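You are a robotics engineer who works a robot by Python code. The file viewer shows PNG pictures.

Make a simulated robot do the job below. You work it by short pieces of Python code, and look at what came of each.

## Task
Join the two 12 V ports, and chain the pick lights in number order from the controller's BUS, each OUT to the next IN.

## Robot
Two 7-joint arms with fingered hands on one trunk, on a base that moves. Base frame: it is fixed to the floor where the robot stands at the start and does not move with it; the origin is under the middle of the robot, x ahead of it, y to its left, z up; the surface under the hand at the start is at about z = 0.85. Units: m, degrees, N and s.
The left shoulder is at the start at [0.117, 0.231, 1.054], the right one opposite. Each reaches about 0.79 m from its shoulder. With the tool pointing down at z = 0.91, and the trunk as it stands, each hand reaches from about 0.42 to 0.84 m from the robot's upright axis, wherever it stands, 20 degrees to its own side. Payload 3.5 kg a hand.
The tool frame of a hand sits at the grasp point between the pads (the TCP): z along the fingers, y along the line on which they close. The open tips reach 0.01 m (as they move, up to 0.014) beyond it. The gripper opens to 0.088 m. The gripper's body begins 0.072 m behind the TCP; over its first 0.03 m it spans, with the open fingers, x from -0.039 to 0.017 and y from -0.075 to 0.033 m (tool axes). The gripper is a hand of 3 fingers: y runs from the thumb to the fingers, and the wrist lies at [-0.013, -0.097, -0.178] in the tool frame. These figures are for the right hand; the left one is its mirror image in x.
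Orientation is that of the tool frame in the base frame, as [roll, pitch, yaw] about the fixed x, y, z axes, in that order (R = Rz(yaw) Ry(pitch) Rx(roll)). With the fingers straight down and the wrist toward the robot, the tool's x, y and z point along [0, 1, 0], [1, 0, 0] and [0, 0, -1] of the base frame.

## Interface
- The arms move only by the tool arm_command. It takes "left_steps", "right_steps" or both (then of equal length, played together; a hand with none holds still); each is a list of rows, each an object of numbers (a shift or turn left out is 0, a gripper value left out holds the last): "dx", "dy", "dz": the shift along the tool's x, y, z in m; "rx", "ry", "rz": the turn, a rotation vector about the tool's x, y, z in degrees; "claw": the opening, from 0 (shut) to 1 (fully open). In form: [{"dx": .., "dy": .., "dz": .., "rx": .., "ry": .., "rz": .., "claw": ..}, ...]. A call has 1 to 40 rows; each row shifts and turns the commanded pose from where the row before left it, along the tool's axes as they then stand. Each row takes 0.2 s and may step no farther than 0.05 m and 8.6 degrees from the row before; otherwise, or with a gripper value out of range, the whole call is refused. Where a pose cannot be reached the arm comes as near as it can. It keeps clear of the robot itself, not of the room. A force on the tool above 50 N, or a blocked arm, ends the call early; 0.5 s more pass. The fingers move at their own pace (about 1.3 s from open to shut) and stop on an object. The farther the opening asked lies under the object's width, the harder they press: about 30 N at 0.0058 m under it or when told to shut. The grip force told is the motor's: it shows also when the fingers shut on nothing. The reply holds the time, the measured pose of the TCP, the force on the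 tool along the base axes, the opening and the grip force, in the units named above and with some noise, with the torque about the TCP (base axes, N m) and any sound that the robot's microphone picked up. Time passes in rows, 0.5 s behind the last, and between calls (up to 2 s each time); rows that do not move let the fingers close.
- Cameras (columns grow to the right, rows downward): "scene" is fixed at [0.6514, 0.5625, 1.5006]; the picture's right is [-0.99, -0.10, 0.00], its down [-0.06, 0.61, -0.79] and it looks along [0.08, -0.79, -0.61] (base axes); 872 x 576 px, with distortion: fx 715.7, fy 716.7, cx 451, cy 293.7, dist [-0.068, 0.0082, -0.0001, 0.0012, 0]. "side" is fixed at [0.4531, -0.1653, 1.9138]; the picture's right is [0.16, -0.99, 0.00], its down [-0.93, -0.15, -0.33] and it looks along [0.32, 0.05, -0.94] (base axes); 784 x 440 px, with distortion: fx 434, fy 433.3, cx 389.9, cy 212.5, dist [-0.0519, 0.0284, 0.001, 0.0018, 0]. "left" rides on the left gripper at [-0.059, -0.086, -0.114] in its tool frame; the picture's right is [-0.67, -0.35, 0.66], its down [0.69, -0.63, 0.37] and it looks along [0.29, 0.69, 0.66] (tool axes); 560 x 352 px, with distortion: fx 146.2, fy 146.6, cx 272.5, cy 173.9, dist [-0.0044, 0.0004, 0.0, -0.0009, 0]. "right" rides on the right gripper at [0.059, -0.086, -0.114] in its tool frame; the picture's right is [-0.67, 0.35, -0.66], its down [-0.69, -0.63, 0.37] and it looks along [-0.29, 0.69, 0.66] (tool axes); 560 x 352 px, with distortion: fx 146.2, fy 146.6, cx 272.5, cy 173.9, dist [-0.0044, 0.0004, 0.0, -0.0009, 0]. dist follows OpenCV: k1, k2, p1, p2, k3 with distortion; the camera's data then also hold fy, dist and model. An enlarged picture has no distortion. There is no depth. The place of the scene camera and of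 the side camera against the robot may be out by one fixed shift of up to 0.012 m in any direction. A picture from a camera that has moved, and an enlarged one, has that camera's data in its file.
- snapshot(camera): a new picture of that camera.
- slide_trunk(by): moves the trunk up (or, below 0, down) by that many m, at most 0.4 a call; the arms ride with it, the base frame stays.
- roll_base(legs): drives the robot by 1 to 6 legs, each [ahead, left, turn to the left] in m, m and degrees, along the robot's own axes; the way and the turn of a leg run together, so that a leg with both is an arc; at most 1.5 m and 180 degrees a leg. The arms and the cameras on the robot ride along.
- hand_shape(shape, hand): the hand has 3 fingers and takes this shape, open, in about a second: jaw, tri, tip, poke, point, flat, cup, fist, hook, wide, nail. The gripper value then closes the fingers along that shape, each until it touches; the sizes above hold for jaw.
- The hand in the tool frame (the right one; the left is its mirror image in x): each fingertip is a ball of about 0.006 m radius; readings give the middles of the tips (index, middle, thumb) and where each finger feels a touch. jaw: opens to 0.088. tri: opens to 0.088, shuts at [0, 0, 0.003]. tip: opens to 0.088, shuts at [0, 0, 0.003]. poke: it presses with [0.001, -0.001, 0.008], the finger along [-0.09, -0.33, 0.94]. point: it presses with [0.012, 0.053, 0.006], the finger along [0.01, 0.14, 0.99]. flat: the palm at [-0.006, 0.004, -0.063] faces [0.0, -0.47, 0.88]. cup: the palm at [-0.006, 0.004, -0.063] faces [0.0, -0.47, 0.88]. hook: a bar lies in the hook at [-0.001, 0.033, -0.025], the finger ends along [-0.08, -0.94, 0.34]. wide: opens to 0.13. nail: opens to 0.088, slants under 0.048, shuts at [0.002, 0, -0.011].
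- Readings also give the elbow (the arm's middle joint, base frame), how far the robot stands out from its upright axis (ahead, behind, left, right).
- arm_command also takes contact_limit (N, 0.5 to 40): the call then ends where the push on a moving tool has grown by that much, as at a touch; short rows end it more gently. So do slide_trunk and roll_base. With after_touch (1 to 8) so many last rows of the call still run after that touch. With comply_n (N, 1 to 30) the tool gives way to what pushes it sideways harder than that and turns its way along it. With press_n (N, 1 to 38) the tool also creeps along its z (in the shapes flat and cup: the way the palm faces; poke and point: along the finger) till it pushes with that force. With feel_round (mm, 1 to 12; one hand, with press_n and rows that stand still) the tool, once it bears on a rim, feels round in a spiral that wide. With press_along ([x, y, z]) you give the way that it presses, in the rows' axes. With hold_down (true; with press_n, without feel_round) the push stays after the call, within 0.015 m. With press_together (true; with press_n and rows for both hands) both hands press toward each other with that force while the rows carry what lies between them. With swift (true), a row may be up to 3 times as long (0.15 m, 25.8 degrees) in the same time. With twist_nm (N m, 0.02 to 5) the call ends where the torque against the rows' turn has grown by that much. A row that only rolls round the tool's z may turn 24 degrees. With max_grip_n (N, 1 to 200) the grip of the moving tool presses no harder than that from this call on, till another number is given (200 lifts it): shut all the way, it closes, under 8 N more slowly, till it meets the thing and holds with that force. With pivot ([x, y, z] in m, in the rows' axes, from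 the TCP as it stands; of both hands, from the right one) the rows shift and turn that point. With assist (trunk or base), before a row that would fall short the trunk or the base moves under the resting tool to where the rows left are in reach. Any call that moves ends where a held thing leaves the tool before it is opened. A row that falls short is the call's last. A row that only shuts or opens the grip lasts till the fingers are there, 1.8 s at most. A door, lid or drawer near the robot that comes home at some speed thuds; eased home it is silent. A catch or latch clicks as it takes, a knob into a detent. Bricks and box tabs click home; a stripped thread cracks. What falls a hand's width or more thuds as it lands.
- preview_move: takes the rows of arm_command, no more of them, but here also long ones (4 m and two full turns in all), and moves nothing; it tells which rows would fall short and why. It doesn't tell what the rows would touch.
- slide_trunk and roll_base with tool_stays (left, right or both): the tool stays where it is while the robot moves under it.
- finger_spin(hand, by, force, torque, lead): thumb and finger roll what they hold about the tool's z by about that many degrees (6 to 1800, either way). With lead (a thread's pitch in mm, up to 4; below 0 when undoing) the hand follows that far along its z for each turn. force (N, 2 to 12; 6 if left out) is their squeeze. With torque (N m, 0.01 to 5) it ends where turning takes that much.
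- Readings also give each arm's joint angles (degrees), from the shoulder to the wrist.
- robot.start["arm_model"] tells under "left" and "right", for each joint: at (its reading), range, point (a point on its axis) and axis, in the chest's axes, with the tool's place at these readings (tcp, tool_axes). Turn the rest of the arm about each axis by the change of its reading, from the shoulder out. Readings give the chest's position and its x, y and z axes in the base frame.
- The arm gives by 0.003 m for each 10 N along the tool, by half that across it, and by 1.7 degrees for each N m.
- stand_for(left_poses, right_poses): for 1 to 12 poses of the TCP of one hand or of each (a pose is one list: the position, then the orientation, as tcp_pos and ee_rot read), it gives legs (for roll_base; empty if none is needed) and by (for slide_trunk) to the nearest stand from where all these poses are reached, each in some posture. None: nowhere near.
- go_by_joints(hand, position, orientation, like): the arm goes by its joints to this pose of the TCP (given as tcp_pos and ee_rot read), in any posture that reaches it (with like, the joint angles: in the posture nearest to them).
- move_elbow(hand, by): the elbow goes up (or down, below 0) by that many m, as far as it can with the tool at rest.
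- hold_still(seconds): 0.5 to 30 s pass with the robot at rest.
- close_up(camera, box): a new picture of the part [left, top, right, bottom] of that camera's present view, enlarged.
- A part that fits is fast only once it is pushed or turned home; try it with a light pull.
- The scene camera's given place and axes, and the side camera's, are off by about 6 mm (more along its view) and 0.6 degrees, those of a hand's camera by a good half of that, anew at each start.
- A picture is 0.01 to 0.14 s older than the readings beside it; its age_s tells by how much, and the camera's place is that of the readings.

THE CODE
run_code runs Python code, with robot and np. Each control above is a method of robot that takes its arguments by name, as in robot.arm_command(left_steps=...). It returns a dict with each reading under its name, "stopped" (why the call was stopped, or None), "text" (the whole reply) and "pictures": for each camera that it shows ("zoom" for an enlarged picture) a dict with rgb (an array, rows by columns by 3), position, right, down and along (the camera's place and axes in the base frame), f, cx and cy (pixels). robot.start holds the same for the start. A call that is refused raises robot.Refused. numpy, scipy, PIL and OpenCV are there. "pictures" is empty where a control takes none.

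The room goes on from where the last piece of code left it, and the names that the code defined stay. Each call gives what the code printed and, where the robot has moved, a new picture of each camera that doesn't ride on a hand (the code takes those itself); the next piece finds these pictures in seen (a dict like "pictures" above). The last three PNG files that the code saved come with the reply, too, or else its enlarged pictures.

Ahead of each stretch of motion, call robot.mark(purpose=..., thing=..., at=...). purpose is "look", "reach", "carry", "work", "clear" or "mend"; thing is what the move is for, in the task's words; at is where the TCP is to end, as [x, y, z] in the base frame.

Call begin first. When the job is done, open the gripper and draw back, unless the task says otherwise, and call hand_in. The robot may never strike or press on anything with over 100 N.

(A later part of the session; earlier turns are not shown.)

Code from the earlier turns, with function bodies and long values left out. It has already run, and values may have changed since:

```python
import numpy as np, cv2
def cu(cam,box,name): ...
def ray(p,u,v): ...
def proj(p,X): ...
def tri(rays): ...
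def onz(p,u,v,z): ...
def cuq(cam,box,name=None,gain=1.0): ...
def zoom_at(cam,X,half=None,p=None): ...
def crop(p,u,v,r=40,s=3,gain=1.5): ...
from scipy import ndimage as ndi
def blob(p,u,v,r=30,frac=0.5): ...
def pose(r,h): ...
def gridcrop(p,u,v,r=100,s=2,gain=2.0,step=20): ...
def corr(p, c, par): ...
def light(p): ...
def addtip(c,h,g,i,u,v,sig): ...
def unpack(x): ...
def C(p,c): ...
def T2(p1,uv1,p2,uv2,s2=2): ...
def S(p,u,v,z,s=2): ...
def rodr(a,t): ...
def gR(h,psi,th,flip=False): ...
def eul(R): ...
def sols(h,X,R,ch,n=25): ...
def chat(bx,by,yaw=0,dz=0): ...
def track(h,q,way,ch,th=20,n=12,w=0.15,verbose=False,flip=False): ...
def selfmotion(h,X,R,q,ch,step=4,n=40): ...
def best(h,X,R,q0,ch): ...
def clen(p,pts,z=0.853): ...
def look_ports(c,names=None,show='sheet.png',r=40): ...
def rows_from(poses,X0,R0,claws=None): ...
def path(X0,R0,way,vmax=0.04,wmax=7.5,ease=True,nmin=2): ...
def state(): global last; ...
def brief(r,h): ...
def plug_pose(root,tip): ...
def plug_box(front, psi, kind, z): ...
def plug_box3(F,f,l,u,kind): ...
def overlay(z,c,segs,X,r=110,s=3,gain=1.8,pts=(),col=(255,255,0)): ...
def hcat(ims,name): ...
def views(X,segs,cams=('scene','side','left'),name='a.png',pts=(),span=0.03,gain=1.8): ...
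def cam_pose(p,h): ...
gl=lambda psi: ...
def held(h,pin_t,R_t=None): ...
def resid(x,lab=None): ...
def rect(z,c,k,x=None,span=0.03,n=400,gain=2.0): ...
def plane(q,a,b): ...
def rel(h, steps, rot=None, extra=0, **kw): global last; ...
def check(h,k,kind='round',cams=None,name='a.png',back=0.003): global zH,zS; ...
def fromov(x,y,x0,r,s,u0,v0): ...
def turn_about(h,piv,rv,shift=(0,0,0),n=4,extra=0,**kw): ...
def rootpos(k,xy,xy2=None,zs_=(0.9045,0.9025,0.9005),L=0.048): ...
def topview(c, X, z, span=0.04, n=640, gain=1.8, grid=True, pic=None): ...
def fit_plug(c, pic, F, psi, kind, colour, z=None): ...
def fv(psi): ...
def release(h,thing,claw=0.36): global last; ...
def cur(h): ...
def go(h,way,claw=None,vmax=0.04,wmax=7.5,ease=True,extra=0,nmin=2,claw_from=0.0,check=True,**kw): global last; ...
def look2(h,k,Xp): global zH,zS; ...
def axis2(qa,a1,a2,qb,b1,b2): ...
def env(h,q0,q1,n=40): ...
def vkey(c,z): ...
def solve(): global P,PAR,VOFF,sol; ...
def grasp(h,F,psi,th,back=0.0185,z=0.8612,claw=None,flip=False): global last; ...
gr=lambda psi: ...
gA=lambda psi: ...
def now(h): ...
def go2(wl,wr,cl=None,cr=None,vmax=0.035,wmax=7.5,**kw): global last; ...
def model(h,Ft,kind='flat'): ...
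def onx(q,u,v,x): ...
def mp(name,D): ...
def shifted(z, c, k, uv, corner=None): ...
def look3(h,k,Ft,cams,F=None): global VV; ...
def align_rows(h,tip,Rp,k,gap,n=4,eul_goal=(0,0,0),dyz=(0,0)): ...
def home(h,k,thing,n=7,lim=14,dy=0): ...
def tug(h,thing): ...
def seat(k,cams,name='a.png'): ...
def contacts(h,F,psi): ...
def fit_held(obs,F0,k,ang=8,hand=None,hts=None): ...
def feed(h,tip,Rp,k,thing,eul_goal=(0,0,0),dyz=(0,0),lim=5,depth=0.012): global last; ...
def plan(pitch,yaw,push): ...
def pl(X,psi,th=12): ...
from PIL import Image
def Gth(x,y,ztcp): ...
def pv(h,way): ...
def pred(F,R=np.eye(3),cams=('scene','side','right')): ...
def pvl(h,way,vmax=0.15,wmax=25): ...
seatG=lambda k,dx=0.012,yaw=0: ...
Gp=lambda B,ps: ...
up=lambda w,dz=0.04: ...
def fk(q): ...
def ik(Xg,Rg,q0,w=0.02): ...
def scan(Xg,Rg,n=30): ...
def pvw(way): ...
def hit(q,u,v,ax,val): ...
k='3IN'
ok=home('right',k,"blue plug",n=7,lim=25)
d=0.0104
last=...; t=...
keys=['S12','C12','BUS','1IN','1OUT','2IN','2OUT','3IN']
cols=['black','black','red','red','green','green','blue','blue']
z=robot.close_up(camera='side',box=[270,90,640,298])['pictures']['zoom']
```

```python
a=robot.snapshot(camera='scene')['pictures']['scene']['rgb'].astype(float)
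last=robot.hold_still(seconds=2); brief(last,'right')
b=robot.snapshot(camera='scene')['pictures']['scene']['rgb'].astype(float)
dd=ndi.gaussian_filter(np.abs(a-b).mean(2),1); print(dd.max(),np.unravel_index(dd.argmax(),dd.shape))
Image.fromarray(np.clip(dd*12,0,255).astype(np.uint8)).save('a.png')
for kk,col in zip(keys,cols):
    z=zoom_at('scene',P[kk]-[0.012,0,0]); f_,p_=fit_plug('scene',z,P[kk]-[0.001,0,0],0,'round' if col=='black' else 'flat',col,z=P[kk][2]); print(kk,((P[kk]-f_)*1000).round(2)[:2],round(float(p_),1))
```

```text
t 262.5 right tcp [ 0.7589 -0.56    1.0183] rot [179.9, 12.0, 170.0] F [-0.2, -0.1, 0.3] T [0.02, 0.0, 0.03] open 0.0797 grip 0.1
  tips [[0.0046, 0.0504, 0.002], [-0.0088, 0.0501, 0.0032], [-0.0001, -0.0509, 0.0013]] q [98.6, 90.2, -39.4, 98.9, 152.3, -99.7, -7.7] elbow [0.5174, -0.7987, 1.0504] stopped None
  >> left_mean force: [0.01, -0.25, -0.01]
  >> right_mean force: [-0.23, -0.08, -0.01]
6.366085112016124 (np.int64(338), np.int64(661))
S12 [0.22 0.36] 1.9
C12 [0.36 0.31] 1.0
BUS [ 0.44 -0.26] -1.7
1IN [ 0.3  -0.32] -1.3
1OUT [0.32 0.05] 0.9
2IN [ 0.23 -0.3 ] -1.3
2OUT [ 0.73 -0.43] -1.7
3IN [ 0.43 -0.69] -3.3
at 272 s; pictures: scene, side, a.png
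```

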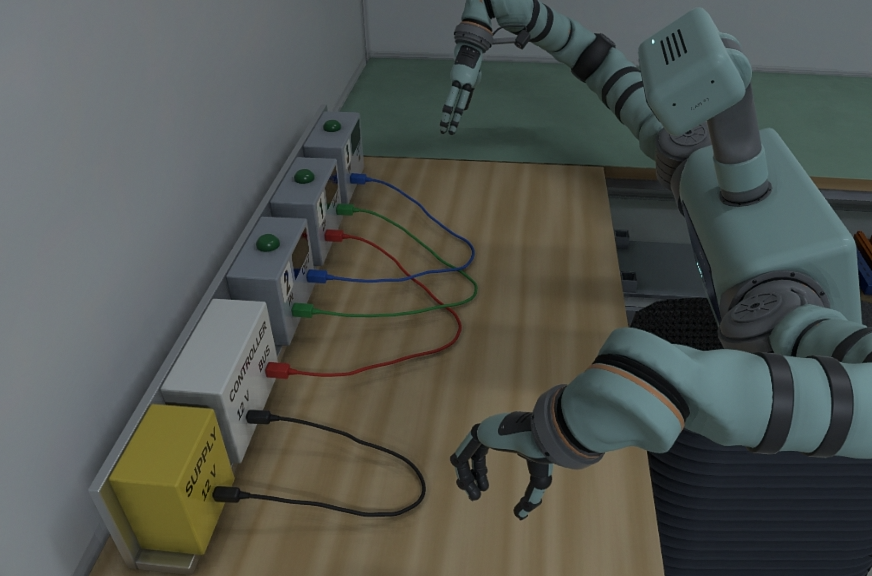

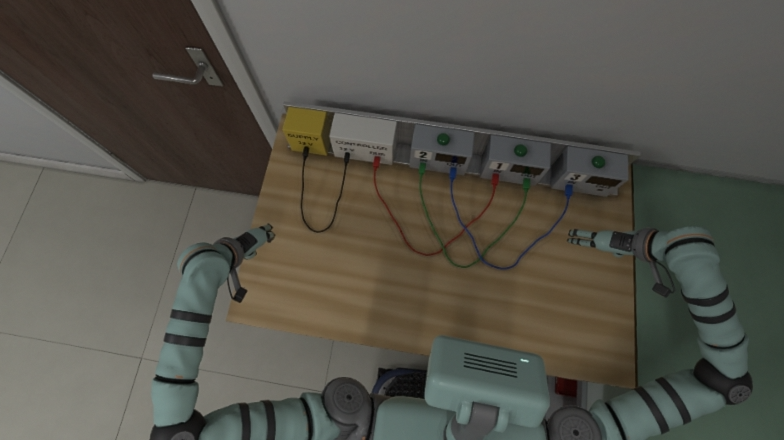

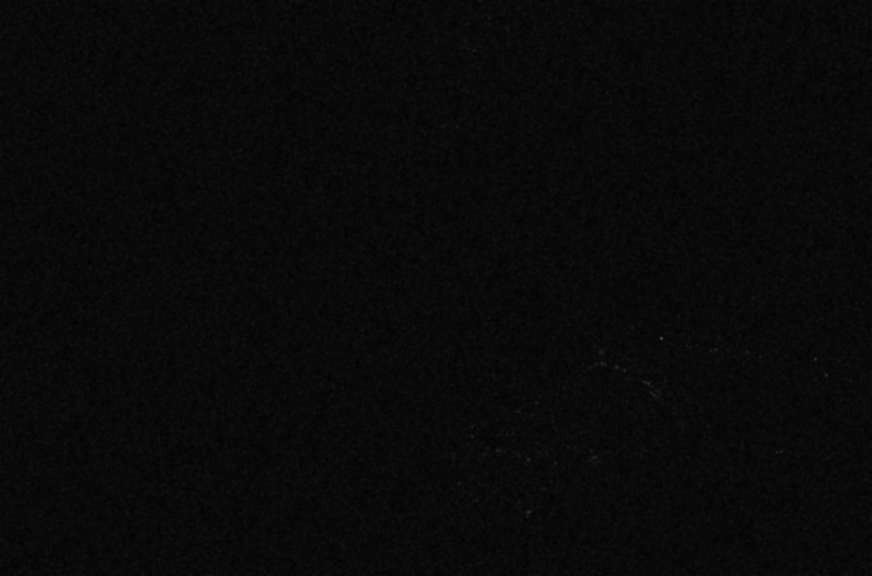

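Request:
hand_in()

```text
Handed in.
```

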